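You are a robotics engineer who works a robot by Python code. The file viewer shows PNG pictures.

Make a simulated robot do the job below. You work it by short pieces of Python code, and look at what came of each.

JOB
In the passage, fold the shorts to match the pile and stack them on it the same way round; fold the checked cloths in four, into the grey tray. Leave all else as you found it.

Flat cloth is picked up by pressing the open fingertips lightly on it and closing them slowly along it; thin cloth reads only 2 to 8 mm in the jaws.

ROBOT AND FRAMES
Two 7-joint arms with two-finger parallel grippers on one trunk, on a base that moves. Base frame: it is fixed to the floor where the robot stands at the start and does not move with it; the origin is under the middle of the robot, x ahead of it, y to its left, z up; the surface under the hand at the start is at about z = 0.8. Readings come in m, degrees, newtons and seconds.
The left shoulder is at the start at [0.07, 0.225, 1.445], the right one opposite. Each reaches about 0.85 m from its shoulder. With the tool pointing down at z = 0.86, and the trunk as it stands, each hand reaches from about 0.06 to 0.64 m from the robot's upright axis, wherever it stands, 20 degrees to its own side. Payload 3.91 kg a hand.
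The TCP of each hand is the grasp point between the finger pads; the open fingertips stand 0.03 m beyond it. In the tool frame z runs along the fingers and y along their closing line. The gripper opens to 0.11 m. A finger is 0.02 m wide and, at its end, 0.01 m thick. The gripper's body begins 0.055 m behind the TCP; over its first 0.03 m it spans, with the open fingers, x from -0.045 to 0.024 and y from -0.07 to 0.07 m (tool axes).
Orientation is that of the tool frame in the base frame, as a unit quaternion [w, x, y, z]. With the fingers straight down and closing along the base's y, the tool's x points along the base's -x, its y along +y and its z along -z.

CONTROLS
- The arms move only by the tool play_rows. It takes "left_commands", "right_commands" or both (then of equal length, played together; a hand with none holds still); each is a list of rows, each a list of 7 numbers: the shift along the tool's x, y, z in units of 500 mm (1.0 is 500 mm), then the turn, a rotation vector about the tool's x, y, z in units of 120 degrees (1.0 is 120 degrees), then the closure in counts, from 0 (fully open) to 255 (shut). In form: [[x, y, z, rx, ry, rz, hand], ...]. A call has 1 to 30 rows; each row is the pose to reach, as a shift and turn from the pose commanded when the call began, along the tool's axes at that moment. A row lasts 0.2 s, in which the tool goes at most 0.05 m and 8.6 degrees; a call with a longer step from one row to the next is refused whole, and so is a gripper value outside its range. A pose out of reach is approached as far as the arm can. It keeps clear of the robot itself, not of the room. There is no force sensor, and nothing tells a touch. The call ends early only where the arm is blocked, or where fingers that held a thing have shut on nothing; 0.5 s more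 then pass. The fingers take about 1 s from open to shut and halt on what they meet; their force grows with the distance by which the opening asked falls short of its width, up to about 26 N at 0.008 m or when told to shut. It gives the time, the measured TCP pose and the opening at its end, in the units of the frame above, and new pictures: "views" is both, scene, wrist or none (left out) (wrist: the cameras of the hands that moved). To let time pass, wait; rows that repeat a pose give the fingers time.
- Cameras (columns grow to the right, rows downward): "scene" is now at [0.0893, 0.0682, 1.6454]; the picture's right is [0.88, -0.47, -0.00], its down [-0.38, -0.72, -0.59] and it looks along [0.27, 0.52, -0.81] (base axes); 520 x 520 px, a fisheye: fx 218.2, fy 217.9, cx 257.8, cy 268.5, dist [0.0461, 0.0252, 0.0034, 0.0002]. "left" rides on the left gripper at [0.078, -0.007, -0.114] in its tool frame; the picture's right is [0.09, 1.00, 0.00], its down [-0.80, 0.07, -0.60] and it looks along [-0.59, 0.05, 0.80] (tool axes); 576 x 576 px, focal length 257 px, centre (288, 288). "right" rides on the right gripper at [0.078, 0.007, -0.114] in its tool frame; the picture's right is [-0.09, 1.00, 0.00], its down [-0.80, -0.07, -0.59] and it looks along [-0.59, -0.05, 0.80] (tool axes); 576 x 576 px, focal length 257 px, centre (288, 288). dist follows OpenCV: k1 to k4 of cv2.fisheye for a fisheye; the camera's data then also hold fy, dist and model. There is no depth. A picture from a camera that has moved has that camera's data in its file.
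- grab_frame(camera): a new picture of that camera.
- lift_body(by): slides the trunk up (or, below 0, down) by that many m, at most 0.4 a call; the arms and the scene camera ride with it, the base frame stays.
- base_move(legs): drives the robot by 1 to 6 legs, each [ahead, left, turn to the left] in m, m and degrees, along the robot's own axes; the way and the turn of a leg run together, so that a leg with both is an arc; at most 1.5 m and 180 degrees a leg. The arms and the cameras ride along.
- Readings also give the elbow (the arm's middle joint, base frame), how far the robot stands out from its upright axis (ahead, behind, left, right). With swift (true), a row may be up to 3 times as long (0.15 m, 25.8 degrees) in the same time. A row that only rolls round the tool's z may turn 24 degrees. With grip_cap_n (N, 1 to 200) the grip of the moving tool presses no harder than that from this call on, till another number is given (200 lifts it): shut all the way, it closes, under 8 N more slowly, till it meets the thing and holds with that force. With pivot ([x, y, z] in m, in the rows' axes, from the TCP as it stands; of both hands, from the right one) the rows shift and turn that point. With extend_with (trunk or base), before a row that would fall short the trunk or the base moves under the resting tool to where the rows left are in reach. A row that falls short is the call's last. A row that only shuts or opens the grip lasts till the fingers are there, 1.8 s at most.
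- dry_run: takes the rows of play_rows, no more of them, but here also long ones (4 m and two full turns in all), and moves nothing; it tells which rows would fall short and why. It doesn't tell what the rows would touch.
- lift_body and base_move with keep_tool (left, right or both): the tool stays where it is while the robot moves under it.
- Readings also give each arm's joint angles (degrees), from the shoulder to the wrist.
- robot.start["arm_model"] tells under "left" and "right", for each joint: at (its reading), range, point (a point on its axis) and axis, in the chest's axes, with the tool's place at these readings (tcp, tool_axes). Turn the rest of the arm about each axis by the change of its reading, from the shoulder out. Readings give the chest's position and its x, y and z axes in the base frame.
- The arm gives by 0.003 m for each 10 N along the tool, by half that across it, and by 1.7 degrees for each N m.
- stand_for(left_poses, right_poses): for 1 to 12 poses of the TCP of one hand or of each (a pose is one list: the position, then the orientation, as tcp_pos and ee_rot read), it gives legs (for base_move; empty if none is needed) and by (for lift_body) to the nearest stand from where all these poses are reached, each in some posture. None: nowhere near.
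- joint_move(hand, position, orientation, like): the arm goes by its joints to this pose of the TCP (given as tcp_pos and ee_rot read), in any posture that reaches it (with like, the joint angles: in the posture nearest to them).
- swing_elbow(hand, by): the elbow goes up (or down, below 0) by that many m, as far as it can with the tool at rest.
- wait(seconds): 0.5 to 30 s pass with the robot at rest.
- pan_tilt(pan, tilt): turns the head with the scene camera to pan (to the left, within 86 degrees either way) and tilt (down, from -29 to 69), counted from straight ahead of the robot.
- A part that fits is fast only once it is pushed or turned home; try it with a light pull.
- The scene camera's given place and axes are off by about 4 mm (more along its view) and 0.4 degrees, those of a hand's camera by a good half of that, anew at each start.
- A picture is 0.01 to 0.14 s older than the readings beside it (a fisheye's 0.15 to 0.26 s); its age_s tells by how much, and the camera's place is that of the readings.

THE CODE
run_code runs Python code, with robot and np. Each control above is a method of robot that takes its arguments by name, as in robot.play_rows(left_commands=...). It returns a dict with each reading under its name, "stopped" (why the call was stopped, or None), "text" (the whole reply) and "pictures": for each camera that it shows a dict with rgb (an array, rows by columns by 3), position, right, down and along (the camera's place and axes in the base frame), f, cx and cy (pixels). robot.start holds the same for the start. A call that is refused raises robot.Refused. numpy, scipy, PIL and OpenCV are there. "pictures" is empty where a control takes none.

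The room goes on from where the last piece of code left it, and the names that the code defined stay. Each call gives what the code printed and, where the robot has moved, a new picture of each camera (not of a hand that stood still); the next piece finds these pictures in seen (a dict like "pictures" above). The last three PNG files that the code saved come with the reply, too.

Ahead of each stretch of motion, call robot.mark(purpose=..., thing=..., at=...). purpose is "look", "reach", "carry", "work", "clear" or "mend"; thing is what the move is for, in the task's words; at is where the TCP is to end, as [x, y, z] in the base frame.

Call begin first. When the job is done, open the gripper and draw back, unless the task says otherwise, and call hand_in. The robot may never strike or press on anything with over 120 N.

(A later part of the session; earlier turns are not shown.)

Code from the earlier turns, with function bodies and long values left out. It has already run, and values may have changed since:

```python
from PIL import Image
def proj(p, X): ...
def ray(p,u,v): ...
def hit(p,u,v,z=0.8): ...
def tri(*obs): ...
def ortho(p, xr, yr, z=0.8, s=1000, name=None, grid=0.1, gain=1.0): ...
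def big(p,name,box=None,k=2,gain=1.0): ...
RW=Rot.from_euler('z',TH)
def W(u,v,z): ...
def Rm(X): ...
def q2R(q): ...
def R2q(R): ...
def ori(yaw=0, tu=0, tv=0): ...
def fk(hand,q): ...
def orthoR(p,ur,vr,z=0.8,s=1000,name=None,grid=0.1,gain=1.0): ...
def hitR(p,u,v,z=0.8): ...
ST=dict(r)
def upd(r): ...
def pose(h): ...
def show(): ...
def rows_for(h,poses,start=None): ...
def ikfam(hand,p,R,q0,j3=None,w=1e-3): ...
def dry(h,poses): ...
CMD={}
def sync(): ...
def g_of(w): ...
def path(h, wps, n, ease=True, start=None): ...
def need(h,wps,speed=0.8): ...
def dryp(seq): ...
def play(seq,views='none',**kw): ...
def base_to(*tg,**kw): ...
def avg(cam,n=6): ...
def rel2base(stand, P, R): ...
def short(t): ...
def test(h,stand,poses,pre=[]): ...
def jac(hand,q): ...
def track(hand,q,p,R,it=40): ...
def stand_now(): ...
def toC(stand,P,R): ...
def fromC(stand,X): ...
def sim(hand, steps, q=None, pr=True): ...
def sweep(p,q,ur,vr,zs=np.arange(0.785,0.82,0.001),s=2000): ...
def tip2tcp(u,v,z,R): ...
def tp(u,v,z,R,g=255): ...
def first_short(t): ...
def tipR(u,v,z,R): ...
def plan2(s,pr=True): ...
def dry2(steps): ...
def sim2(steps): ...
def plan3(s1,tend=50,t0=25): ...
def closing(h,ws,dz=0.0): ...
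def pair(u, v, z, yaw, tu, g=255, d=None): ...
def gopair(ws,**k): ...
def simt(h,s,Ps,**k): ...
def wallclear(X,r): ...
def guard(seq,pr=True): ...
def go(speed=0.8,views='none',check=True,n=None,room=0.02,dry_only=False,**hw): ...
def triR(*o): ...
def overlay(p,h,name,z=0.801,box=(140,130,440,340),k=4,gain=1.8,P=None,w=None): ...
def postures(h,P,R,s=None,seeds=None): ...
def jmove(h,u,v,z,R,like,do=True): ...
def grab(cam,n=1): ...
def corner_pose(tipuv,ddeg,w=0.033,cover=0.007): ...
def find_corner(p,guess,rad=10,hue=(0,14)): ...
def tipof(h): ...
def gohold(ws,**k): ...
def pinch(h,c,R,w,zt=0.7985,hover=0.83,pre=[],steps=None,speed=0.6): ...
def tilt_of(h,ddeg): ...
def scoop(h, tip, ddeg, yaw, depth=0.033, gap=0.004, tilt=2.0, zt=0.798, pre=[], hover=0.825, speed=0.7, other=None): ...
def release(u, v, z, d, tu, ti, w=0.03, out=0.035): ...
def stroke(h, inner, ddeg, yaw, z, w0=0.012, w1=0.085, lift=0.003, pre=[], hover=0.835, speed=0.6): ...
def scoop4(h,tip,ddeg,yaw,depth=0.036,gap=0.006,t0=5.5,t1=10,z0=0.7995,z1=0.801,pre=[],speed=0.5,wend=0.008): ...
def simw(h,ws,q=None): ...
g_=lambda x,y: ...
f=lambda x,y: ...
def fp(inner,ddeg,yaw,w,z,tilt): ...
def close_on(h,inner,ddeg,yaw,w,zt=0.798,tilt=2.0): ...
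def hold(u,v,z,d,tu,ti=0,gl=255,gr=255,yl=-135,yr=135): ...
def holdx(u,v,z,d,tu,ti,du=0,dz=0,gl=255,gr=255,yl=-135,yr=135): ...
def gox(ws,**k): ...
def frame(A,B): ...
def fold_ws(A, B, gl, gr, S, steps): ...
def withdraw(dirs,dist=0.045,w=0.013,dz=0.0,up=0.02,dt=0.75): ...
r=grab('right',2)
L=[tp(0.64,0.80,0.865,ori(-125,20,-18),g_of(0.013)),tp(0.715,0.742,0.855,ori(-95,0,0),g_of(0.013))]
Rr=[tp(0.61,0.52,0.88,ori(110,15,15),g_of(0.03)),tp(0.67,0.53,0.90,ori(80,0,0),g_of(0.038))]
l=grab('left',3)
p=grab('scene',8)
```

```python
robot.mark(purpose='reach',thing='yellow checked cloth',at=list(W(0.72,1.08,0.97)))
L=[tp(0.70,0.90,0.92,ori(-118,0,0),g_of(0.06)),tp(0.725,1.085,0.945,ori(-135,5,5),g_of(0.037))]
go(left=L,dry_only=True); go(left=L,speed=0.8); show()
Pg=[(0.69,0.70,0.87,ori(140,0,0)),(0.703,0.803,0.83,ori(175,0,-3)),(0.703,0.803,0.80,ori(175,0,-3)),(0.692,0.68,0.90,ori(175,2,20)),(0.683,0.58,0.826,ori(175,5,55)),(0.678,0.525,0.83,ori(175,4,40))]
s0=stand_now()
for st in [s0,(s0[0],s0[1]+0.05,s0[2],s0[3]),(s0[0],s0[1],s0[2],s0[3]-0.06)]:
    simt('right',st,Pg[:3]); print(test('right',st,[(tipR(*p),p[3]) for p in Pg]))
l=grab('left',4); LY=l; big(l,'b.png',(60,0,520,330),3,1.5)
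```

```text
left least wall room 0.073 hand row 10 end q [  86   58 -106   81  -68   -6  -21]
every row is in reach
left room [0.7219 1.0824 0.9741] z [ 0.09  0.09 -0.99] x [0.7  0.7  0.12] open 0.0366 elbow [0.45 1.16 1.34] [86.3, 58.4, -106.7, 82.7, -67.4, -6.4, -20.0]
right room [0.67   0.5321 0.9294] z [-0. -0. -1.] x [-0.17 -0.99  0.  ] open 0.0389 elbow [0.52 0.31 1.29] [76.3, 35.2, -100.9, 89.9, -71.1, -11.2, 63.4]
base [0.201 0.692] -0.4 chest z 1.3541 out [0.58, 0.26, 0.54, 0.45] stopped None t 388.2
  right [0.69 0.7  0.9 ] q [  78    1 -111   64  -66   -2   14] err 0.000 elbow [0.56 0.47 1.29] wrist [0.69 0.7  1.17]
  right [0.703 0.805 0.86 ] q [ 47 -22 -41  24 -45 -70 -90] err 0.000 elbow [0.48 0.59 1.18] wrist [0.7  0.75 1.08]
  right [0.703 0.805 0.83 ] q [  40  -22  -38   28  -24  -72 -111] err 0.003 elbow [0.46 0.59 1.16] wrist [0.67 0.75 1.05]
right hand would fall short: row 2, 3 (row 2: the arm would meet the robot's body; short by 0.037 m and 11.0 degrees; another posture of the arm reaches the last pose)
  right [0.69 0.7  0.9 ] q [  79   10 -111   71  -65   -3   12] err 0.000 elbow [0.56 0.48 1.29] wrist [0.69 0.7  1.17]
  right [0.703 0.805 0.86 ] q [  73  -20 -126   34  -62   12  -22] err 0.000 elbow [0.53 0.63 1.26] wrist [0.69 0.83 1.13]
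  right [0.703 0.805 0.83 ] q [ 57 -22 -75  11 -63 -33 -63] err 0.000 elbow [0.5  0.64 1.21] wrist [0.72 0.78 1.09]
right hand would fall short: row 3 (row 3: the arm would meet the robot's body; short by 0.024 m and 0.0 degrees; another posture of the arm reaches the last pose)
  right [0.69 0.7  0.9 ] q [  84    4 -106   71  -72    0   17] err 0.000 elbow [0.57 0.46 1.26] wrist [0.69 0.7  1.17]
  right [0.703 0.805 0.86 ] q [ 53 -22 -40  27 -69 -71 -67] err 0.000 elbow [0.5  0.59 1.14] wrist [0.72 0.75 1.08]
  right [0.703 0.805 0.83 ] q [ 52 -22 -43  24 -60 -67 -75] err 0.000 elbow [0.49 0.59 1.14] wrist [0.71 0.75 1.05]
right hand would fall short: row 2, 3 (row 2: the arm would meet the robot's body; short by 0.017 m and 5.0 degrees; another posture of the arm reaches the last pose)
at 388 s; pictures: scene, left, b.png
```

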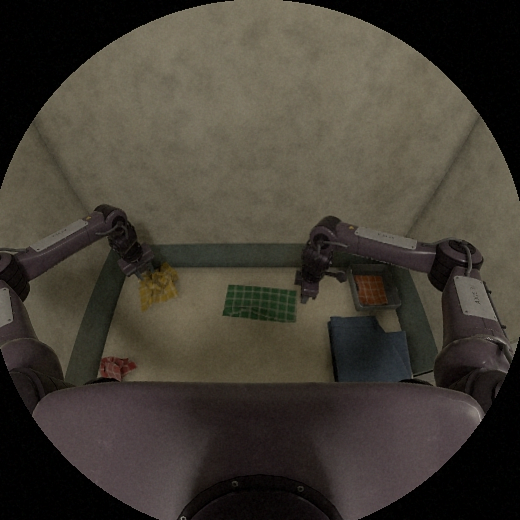

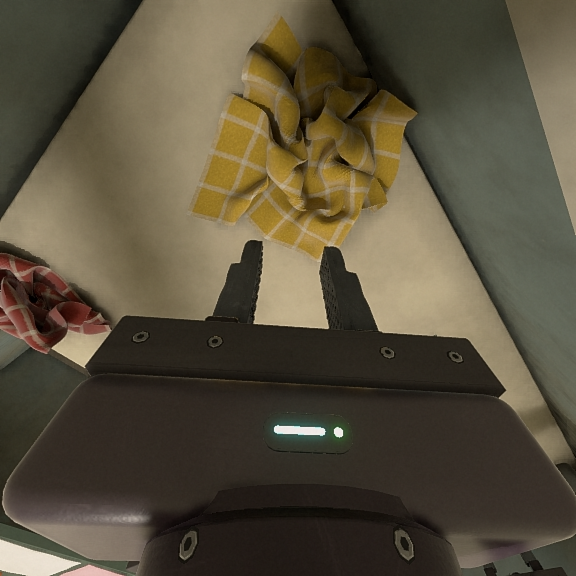

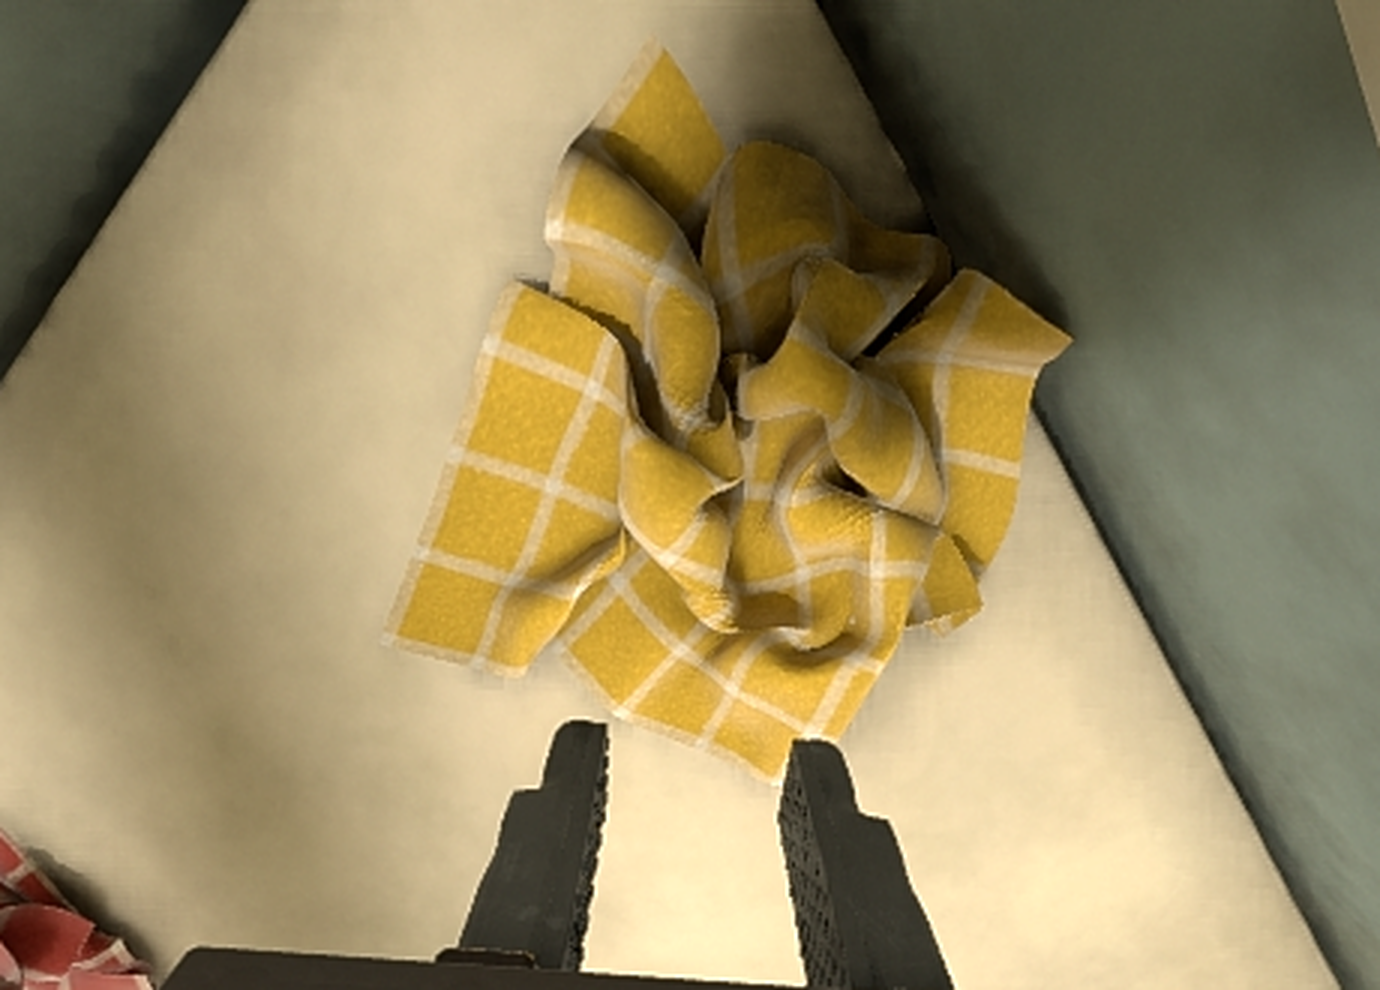

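```python
Pt=[(0.66,0.56,0.80,ori(175,0,5)),(0.70,0.50,0.97,ori(120,0,0)),(0.747,0.165,0.945,ori(0,0,-28)),(0.745,0.245,0.83,ori(0,0,-10))]
for st in [(0.25,0.72,0,1.355),(0.26,0.74,0,1.355),(0.24,0.76,0,1.355),(0.201,0.692,14,1.355),(0.201,0.692,20,1.355)]:
    print(st); q=simt('right',st,Pg[:3],pr=False); print(q.round(0)); print(test('right',st,[(tipR(*p),p[3]) for p in Pg])); print(test('right',st,[(tipR(*p),p[3]) for p in Pt]))
    simt('left',st,[(0.725,1.085,0.945,ori(-135,5,5))])
```

```text
(0.25, 0.72, 0, 1.355)
[  69.  -20. -125.   41.  -60.    5.  -17.]
every row is in reach
every row is in reach
  left [0.722 1.082 0.975] q [  86   63 -107   95  -68  -11  -13] err 0.000 elbow [0.47 1.2  1.34] wrist [0.71 1.07 1.24]
(0.26, 0.74, 0, 1.355)
[  71.  -14. -122.   50.  -60.    1.  -15.]
every row is in reach
every row is in reach
  left [0.722 1.082 0.975] q [  85   63 -106   99  -69  -12   -9] err 0.000 elbow [0.48 1.22 1.34] wrist [0.71 1.07 1.24]
(0.24, 0.76, 0, 1.355)
[  71.  -12. -123.   49.  -60.    2.  -18.]
every row is in reach
every row is in reach
  left [0.722 1.082 0.975] q [  85   57 -106   95  -70  -11   -8] err 0.000 elbow [0.49 1.22 1.34] wrist [0.71 1.07 1.24]
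(0.201, 0.692, 14, 1.355)
[  71.   -8. -122.   41.  -59.    7.  -15.]
every row is in reach
every row is in reach
  left [0.722 1.082 0.975] q [  85   32 -106   64  -68   -2  -25] err 0.000 elbow [0.44 1.13 1.33] wrist [0.7  1.06 1.24]
(0.201, 0.692, 20, 1.355)
[  72.    3. -119.   52.  -59.    2.  -11.]
every row is in reach
every row is in reach
  left [0.722 1.082 0.975] q [  85   20 -107   55  -68    1  -29] err 0.000 elbow [0.43 1.1  1.33] wrist [0.7  1.06 1.24]
at 388 s; pictures: scene
```

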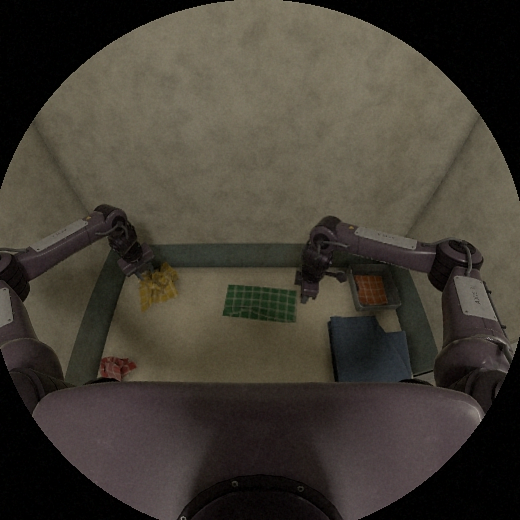

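```python
robot.mark(purpose='reach',thing='green checked cloth',at=list(W(0.703,0.803,0.83)))
r_=upd(robot.base_move(legs=[[0,0,14]],keep_tool='left')); sync(); show()
Rr=[tp(0.70,0.74,0.875,ori(140,0,0),g_of(0.038)),tp(0.703,0.803,0.838,ori(175,0,-3),g_of(0.038))]
go(right=Rr,speed=0.7); show()
r=grab('right',3); orthoR(r,(0.61,0.79),(0.72,0.88),0.803,5500,'a.png',0.01,1.8)
p=grab('scene',4); orthoR(p,(0.3,0.9),(0.1,1.3),0.803,1100,'b.png',0.1,1.5)
```

```text
left room [0.7217 1.0826 0.9739] z [ 0.09  0.09 -0.99] x [0.7  0.7  0.13] open 0.0366 elbow [0.43 1.13 1.33] [84.9, 33.5, -104.7, 66.4, -68.9, -3.6, -24.7]
right room [0.6945 0.6506 0.9293] z [-0. -0. -1.] x [ 0.07 -1.    0.  ] open 0.0389 elbow [0.6  0.39 1.29] [76.3, 35.2, -100.9, 90.0, -71.1, -11.3, 63.5]
base [0.199 0.692] 13.8 chest z 1.354 out [0.68, 0.26, 0.45, 0.46] stopped None t 390.7
left room [0.7215 1.0834 0.9736] z [ 0.09  0.09 -0.99] x [0.7  0.7  0.13] open 0.0366 elbow [0.43 1.13 1.33] [85.0, 33.6, -104.7, 66.6, -69.0, -3.7, -24.7]
right room [0.7023 0.804  0.8682] z [ 0.   -0.05 -1.  ] x [ 1.   -0.09  0.01] open 0.0389 elbow [0.59 0.59 1.28] [77.1, -2.8, -119.1, 53.6, -62.0, 4.3, -10.1]
base [0.199 0.692] 13.8 chest z 1.3536 out [0.68, 0.26, 0.45, 0.29] stopped None t 395.2
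at 395 s; pictures: scene, right, a.png, b.png
```

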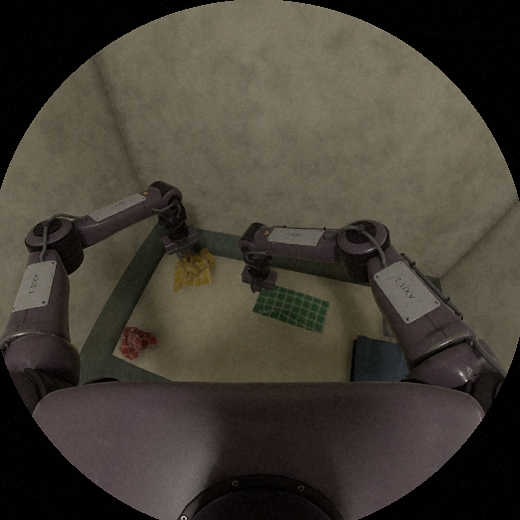

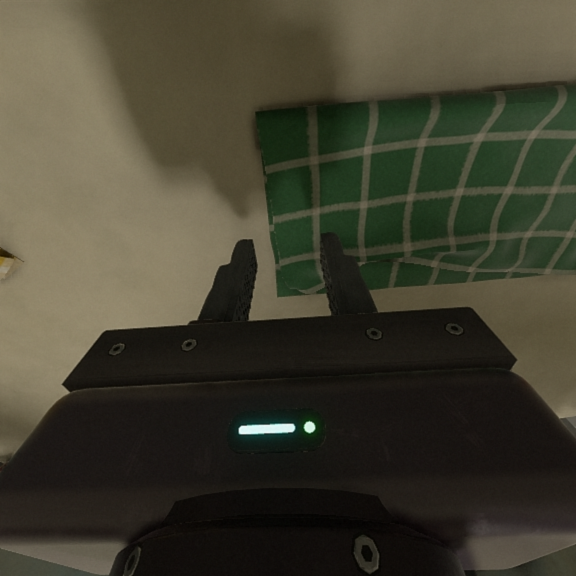

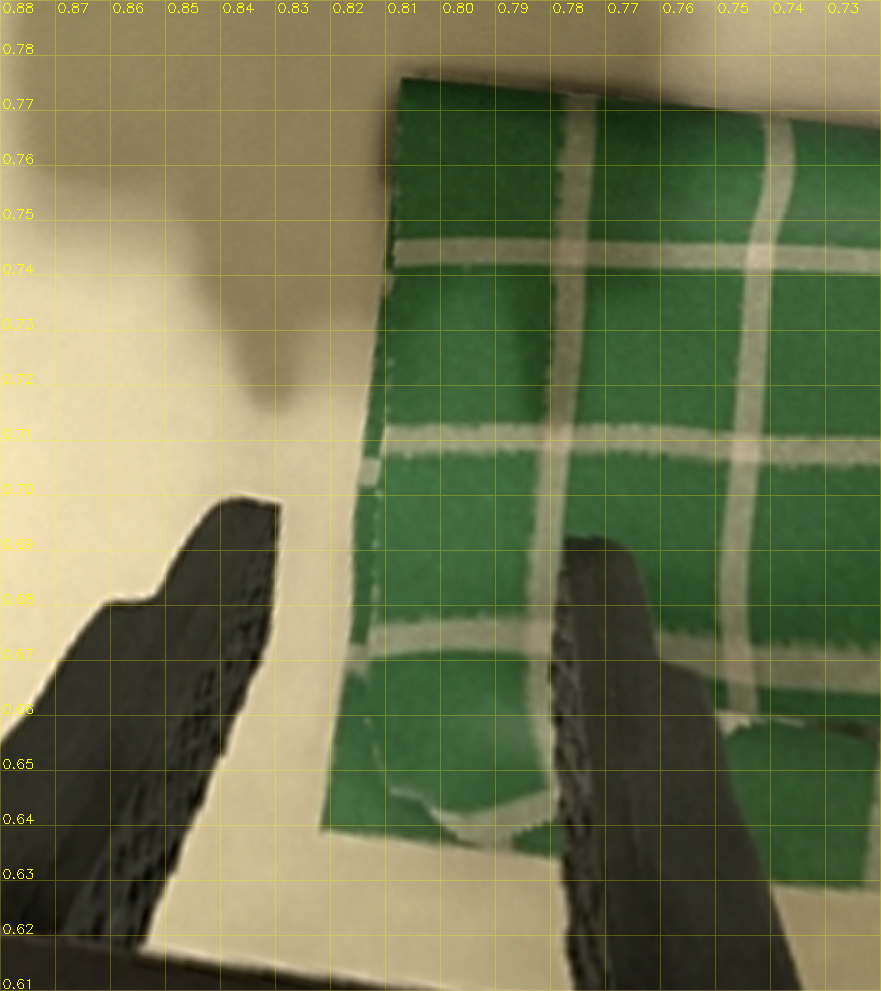

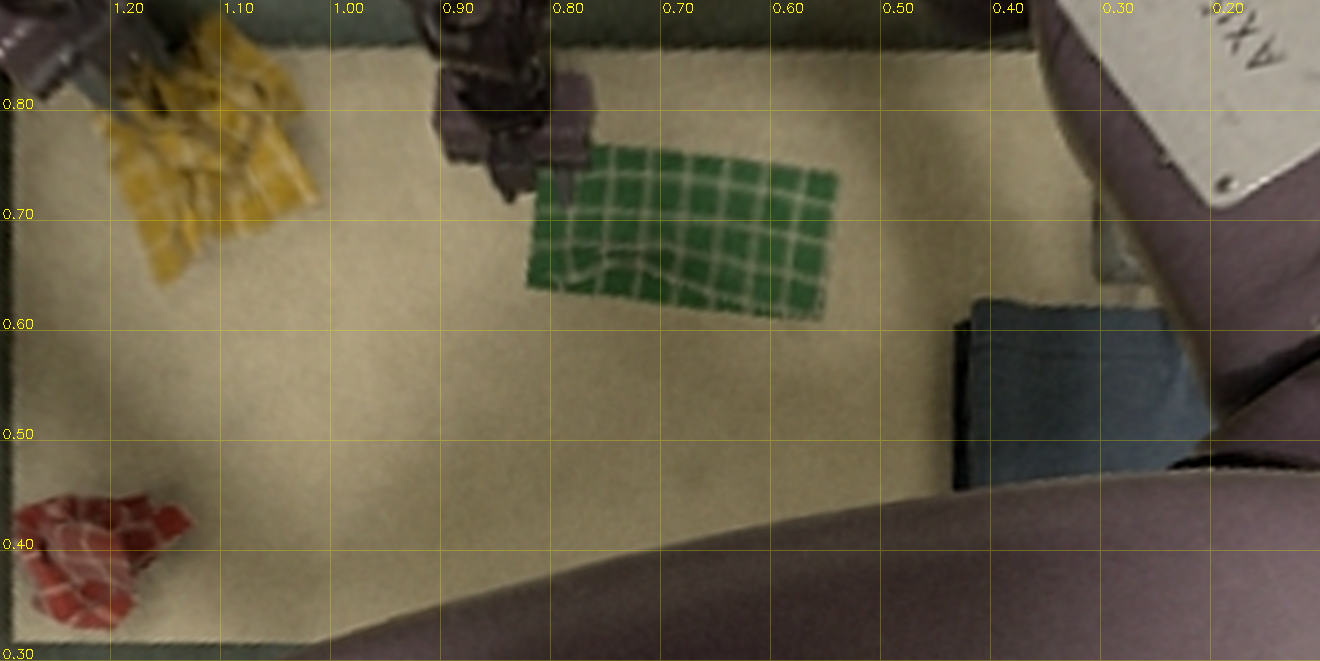

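```python
scoop('right',(0.707,0.8145),-96,174,depth=0.033,gap=0.005,tilt=3.5,zt=0.798,hover=0.82)
def gfold(h,P0,P1,yaw,lean=55,depth=0.033,zend=0.826):
    # P0: middle of the held end, P1: middle of the other end
    P0=np.array(P0);P1=np.array(P1); S=np.linalg.norm(P1-P0); e=(P1-P0)/S; M=(P0+P1)/2; rr=S/2-depth; out=[]
    for x,z,t in((-0.90,0.835,0),(-0.62,0.875,5),(-0.2,0.90,15),(0.25,0.897,30),(0.62,0.875,44),(0.87,0.85,52),(1.0,zend,lean)):
        c=M+e*x*rr; out.append(tp(c[0],c[1],z,ori(yaw,-t*e[0],-t*e[1])))
    return out
if 0.003<ST['right_opening']<0.006:
    robot.mark(purpose='work',thing='green checked cloth',at=list(W(0.68,0.552,0.843)))
    ws=gfold('right',(0.707,0.8145),(0.678,0.544),174); go(right=ws,dry_only=True); go(right=ws,speed=0.42); show()
    r=grab('right',2); big(r,'b.png',(60,0,576,340),2.6,1.7)
    p=grab('scene',6); orthoR(p,(0.55,0.83),(0.45,0.8),0.806,3000,'c.png',0.02,1.7)
```

```text
touch [0.7058 0.8003 0.8016] tilt 3.32 open 0.0387
opening 0.004 [0.7045 0.7841 0.8012]
   right least wall room 0.062 hand row 0 end q [  56   61 -117   80    7   33  -41]
every row is in reach
left room [0.7221 1.0816 0.9742] z [ 0.09  0.09 -0.99] x [0.7  0.7  0.12] open 0.0366 elbow [0.43 1.13 1.33] [84.9, 33.3, -104.8, 66.0, -68.9, -3.5, -24.9]
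right room [0.679  0.5521 0.843 ] z [ 0.09  0.81 -0.57] x [ 0.99 -0.11  0.  ] open 0.0037 elbow [0.5  0.27 1.25] [55.0, 61.1, -115.5, 80.5, 6.4, 33.2, -41.9]
base [0.199 0.692] 13.8 chest z 1.3539 out [0.68, 0.26, 0.45, 0.55] stopped None t 403.9
at 404 s; pictures: scene, right, a.png, b.png, c.png
```

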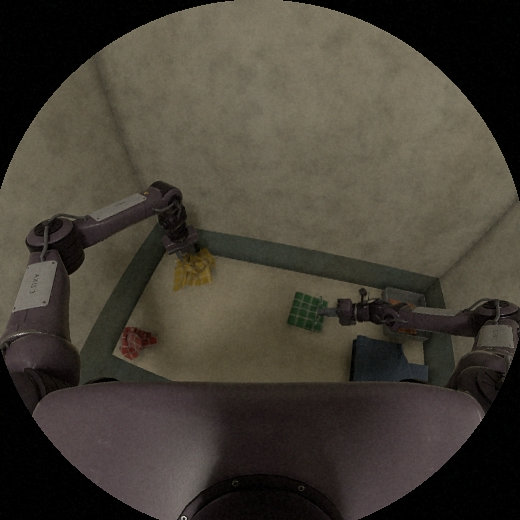

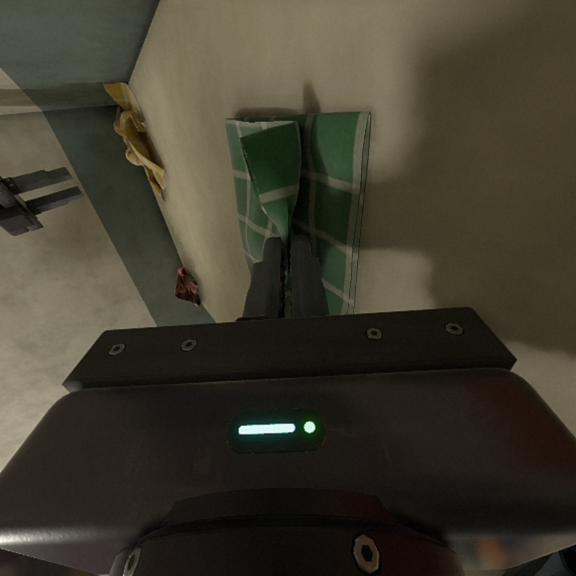

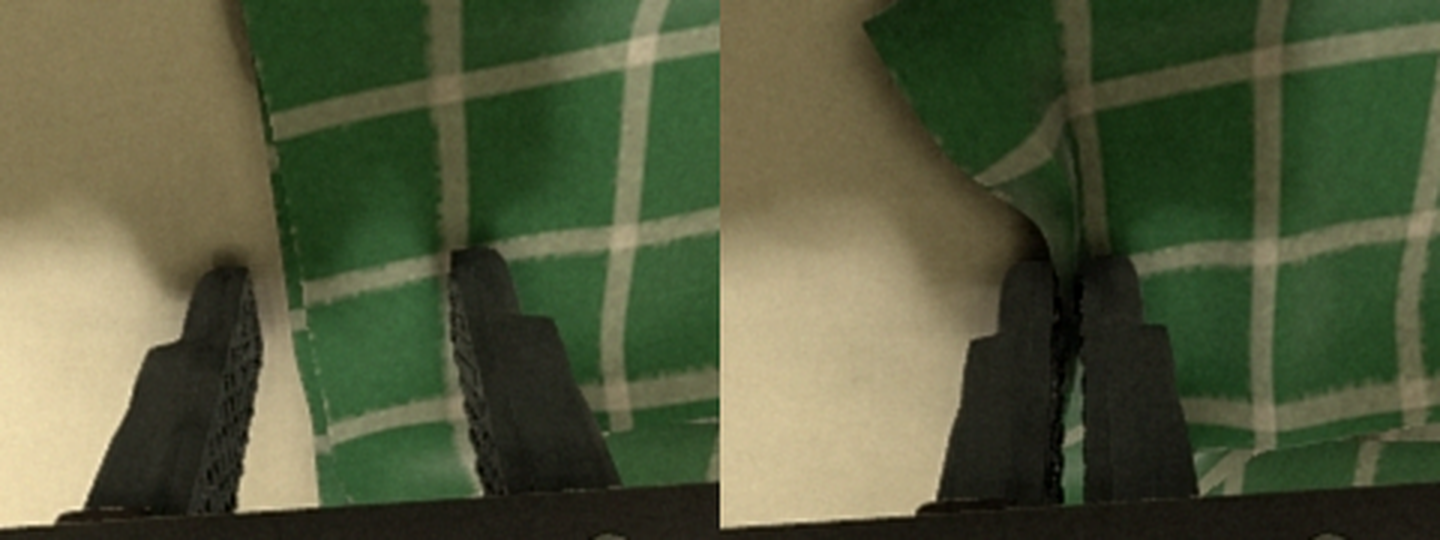

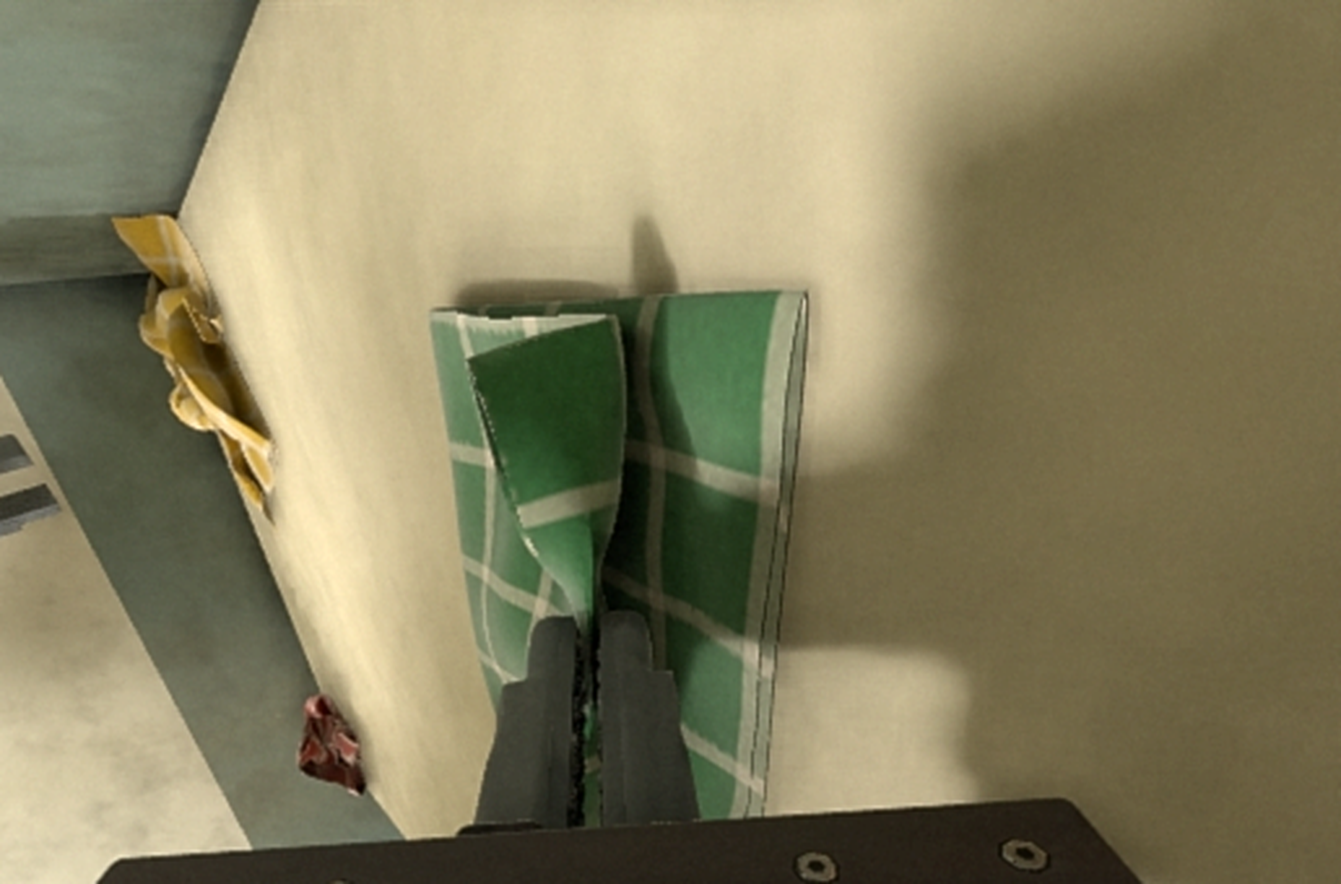

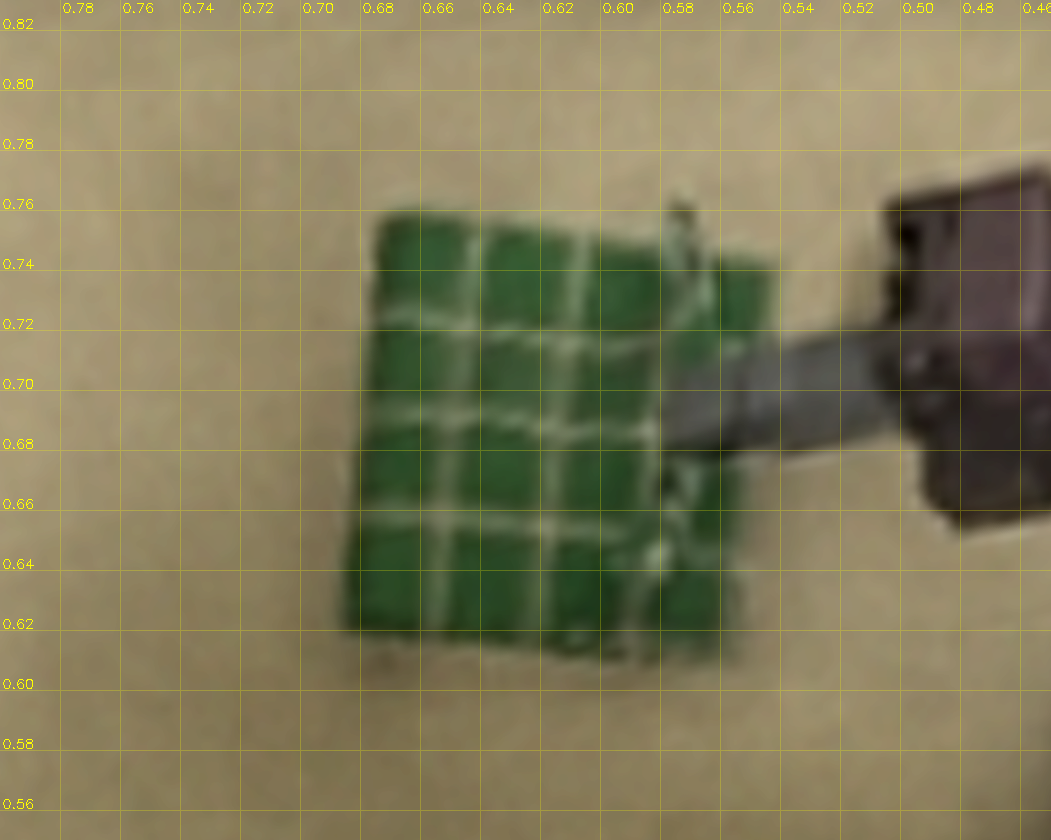

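```python
def gdrop(h,c,e,yaw,lean=55,z=0.826):
    c=np.array(c); e=np.array(e)/np.linalg.norm(e); O=lambda t:ori(yaw,-t*e[0],-t*e[1]); n=np.array([np.cos(np.radians(lean)),np.sin(np.radians(lean))]); rows=[]
    for w in (0.012,0.013,0.013): k=(w-0.004)/2; q=c-e*n[0]*k; rows.append(tp(q[0],q[1],z+n[1]*k,O(lean),g_of(w)))
    for x,dz,t in ((0.007,0.002,53),(0.019,-0.001,50),(0.032,-0.004,46),(0.045,-0.004,42),(0.055,0.004,35),(0.056,0.016,27),(0.048,0.024,19),(0.035,0.024,11),(0.024,0.02,5)):
        q=c+e*x; rows.append(tp(q[0],q[1],z+dz,O(t),g_of(0.013 if t>30 else 0.013+(30-t)*0.0012)))
    t=dryp({h:rows}); cc=guard({h:rows},pr=False); print(short(t),round(cc,3))
    if 'fall short' not in t and cc>0.02: play({h:rows})
robot.mark(purpose='clear',thing='green checked cloth',at=list(W(0.678,0.55,0.876)))
t=tipof('right'); gdrop('right',t[:2],(-0.029,-0.2705),174); show()
r=grab('right',3); orthoR(r,(0.58,0.78),(0.5,0.72),0.807,4500,'a.png',0.02,1.9)
p=grab('scene',6); orthoR(p,(0.55,0.83),(0.45,0.8),0.806,3000,'c.png',0.02,1.7)
```

```text
every row is in reach 0.085
left room [0.7217 1.0814 0.9749] z [ 0.09  0.09 -0.99] x [0.7  0.7  0.13] open 0.0366 elbow [0.43 1.13 1.33] [84.9, 33.5, -104.7, 66.3, -68.9, -3.6, -24.8]
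right room [0.6786 0.5487 0.8759] z [ 0.01  0.09 -1.  ] x [ 0.99 -0.11  0.  ] open 0.043 elbow [0.57 0.32 1.31] [80.1, 51.1, -119.3, 96.8, -48.9, -8.3, -27.0]
base [0.199 0.692] 13.8 chest z 1.3542 out [0.67, 0.26, 0.45, 0.53] stopped None t 407.3
at 407 s; pictures: scene, right, a.png, c.png
```

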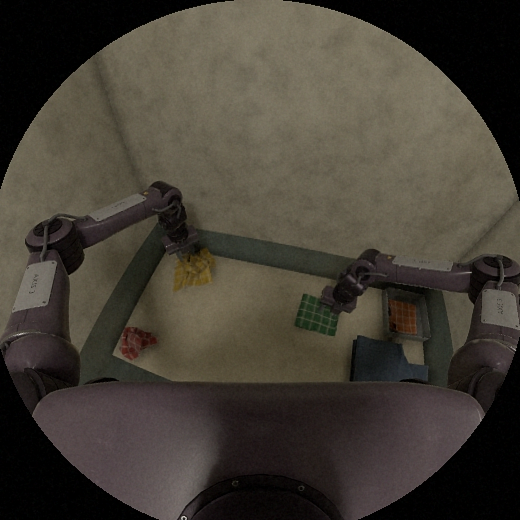

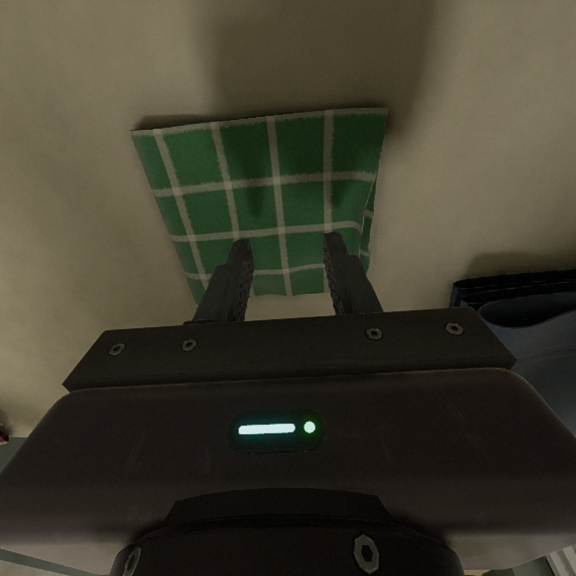

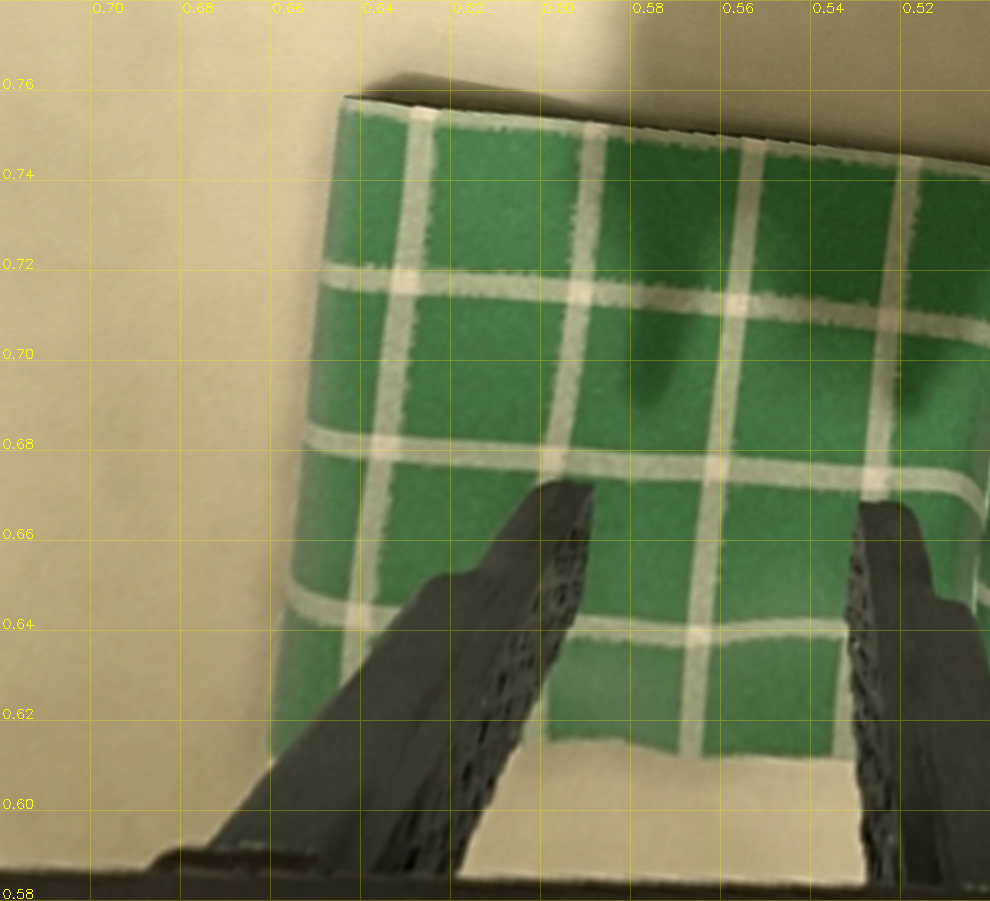

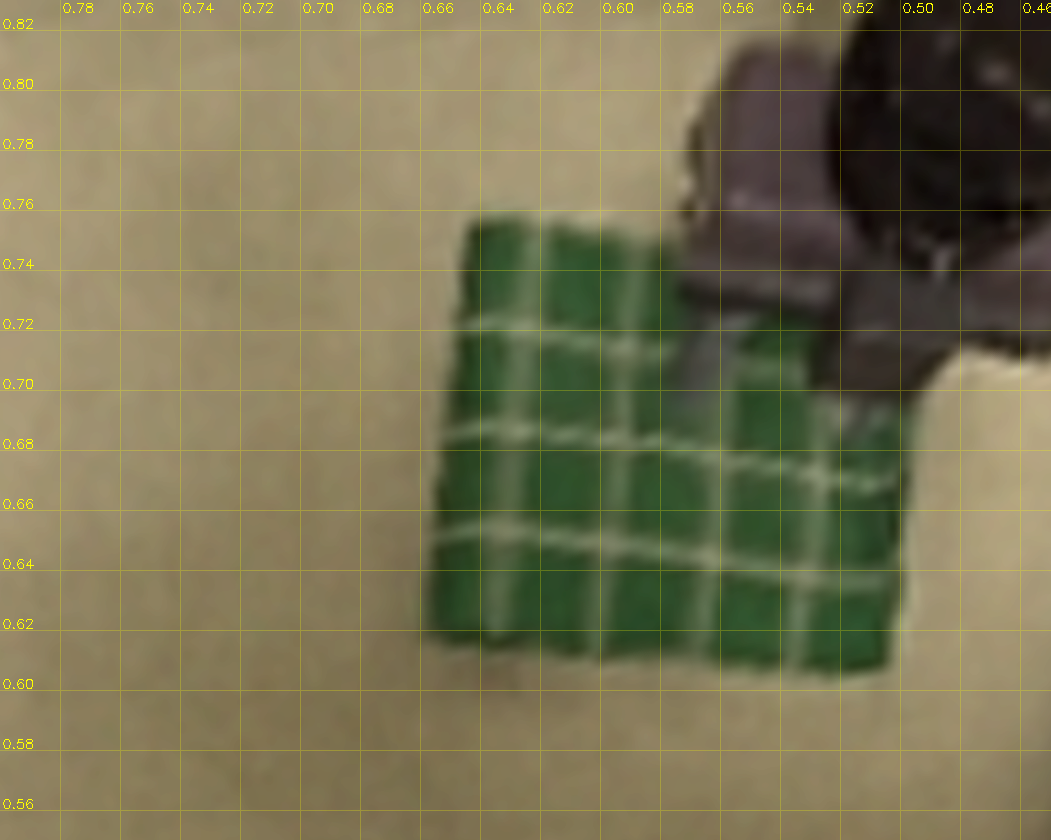

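```python
orthoR(r,(0.58,0.78),(0.45,0.6),0.803,5000,'a.png',0.01,2.0); big(r,'b.png',(300,90,420,310),5,2.0)
```

```text
at 407 s; pictures: a.png, b.png
```

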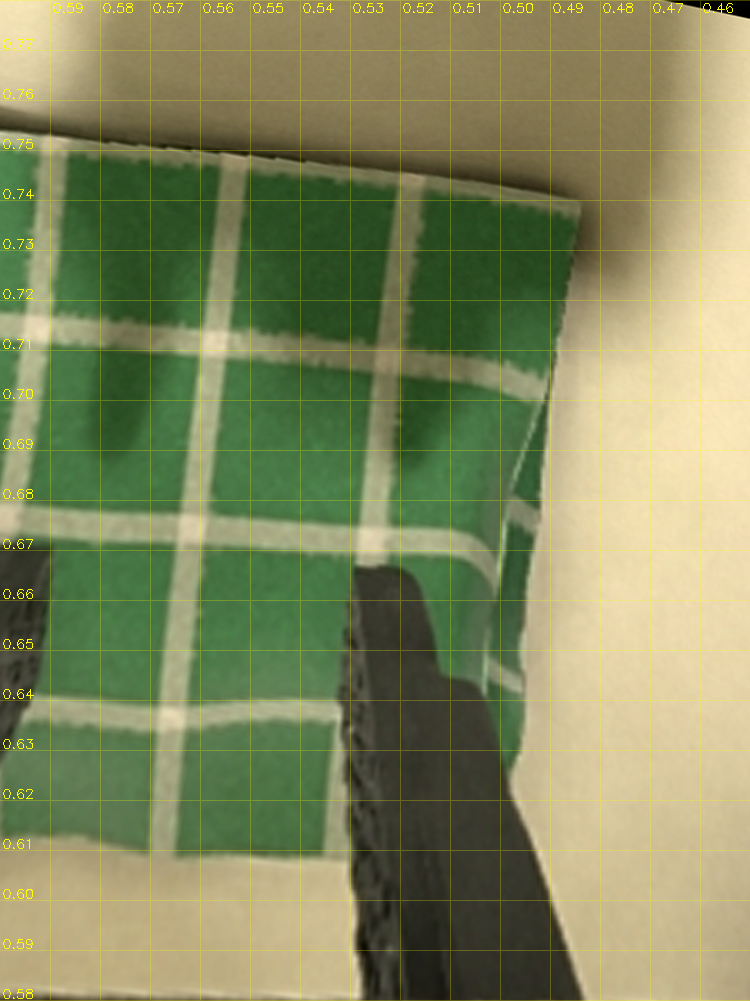

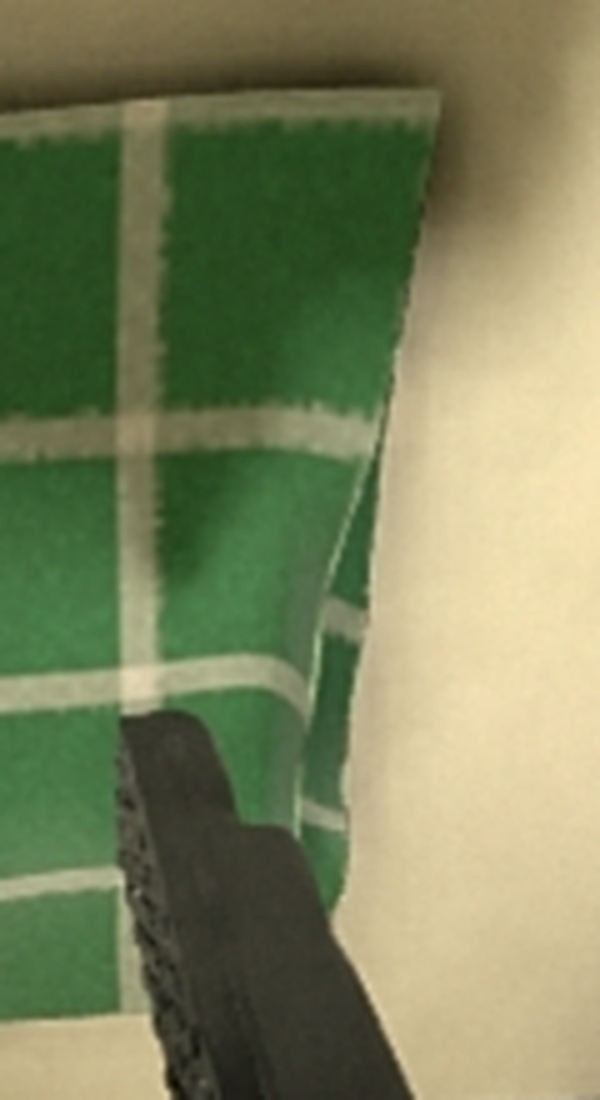

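```python
robot.mark(purpose='mend',thing='green checked cloth',at=list(W(0.6815,0.577,0.843)))
scoop('right',(0.674,0.492),84,174,depth=0.033,gap=0.005,tilt=3.5,zt=0.798,hover=0.83,speed=0.6)
if 0.0015<ST['right_opening']<0.006:
    e=np.array([0.105,0.994]); Q=lambda x,z,t: tp(0.678+e[0]*x,0.544+e[1]*x,z,ori(174,t*e[0],t*e[1]))
    go(right=[Q(0.0,0.84,4),Q(0.04,0.885,6),Q(0.10,0.903,8),Q(0.155,0.892,8)],speed=0.5)
    p=grab('scene',3); orthoR(p,(0.55,0.83),(0.45,0.8),0.806,2000,'b.png',0.02,1.7)
    go(right=[Q(0.11,0.895,12),Q(0.068,0.872,18),Q(0.043,0.84,22),Q(0.033,0.817,22)],speed=0.42); show()
    r=grab('right',2); big(r,'c.png',(60,40,480,340),3,1.9)
```

```text
touch [0.6759 0.5053 0.8015] tilt 3.21 open 0.0381
opening 0.0083 [0.6784 0.5228 0.8015]
at 411 s; pictures: scene, right, a.png
```

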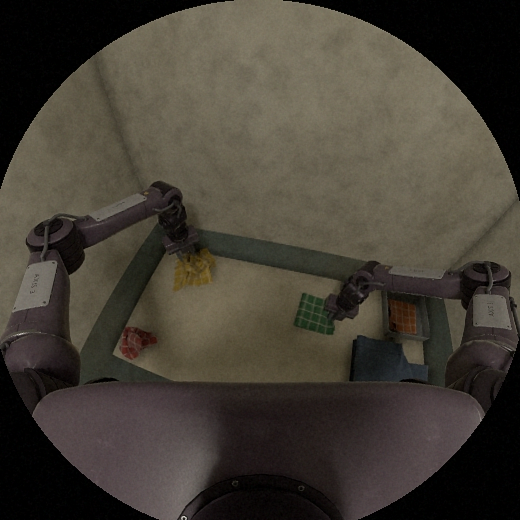

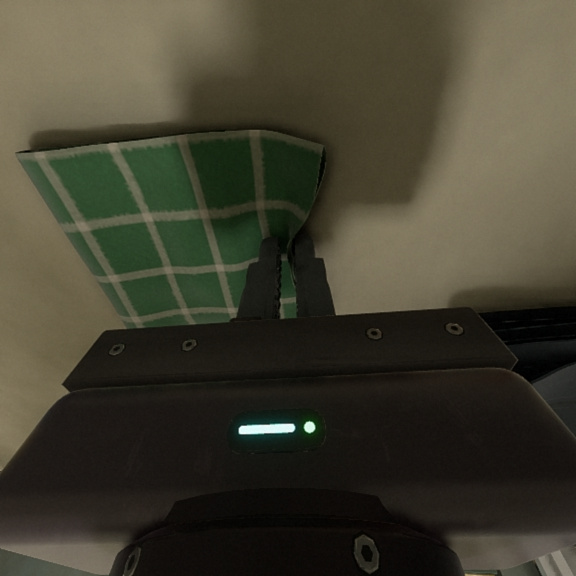

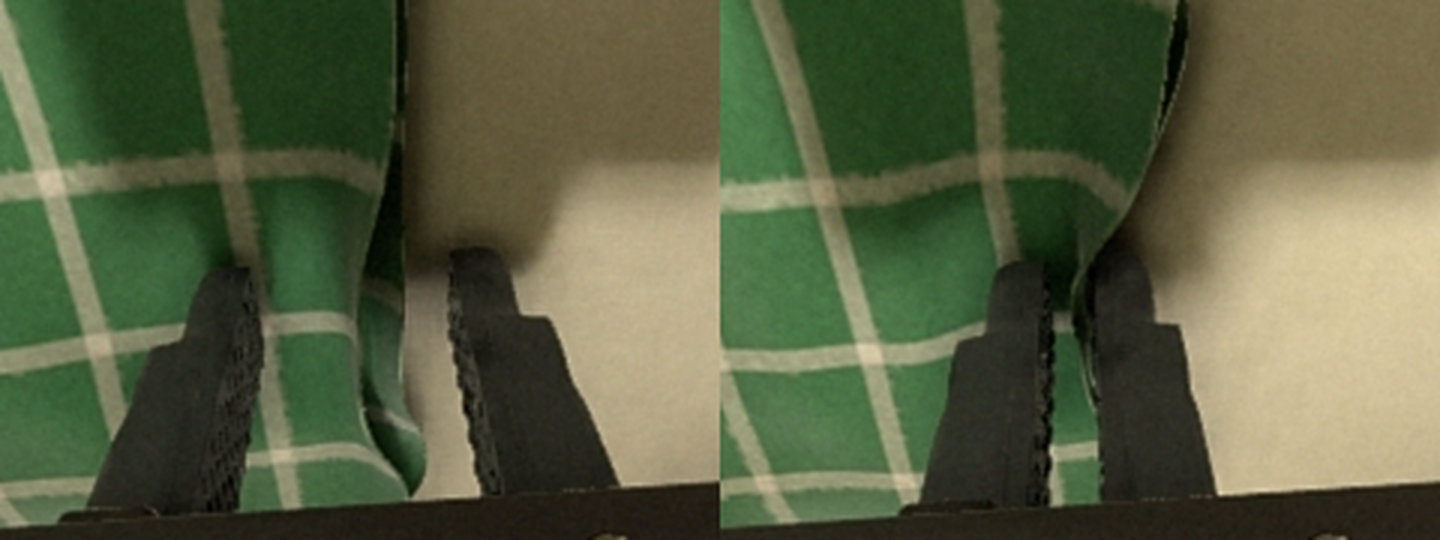

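```python
e=np.array([0.105,0.994]); Q=lambda x,z,t: tp(0.678+e[0]*x,0.544+e[1]*x,z,ori(174,t*e[0],t*e[1]))
go(right=[Q(0.0,0.84,4),Q(0.04,0.885,6),Q(0.10,0.903,8),Q(0.155,0.892,8)],speed=0.45); show()
p=grab('scene',5); orthoR(p,(0.55,0.83),(0.45,0.8),0.803,3000,'b.png',0.02,1.7)
r=grab('right',2); big(r,'c.png',(100,40,520,340),3,1.9)
```

```text
left room [0.722  1.0824 0.9741] z [ 0.09  0.09 -0.99] x [0.7  0.7  0.13] open 0.0366 elbow [0.43 1.13 1.33] [84.9, 33.5, -104.7, 66.4, -68.9, -3.6, -24.7]
right room [0.6939 0.6927 0.9219] z [ 0.01  0.14 -0.99] x [ 0.99 -0.1   0.  ] open 0.0022 elbow [0.61 0.41 1.31] [82.2, 32.4, -111.6, 91.1, -56.2, -5.7, -13.0]
base [0.199 0.692] 13.8 chest z 1.3544 out [0.68, 0.26, 0.45, 0.45] stopped None t 414.2
at 415 s; pictures: scene, right, b.png, c.png
```

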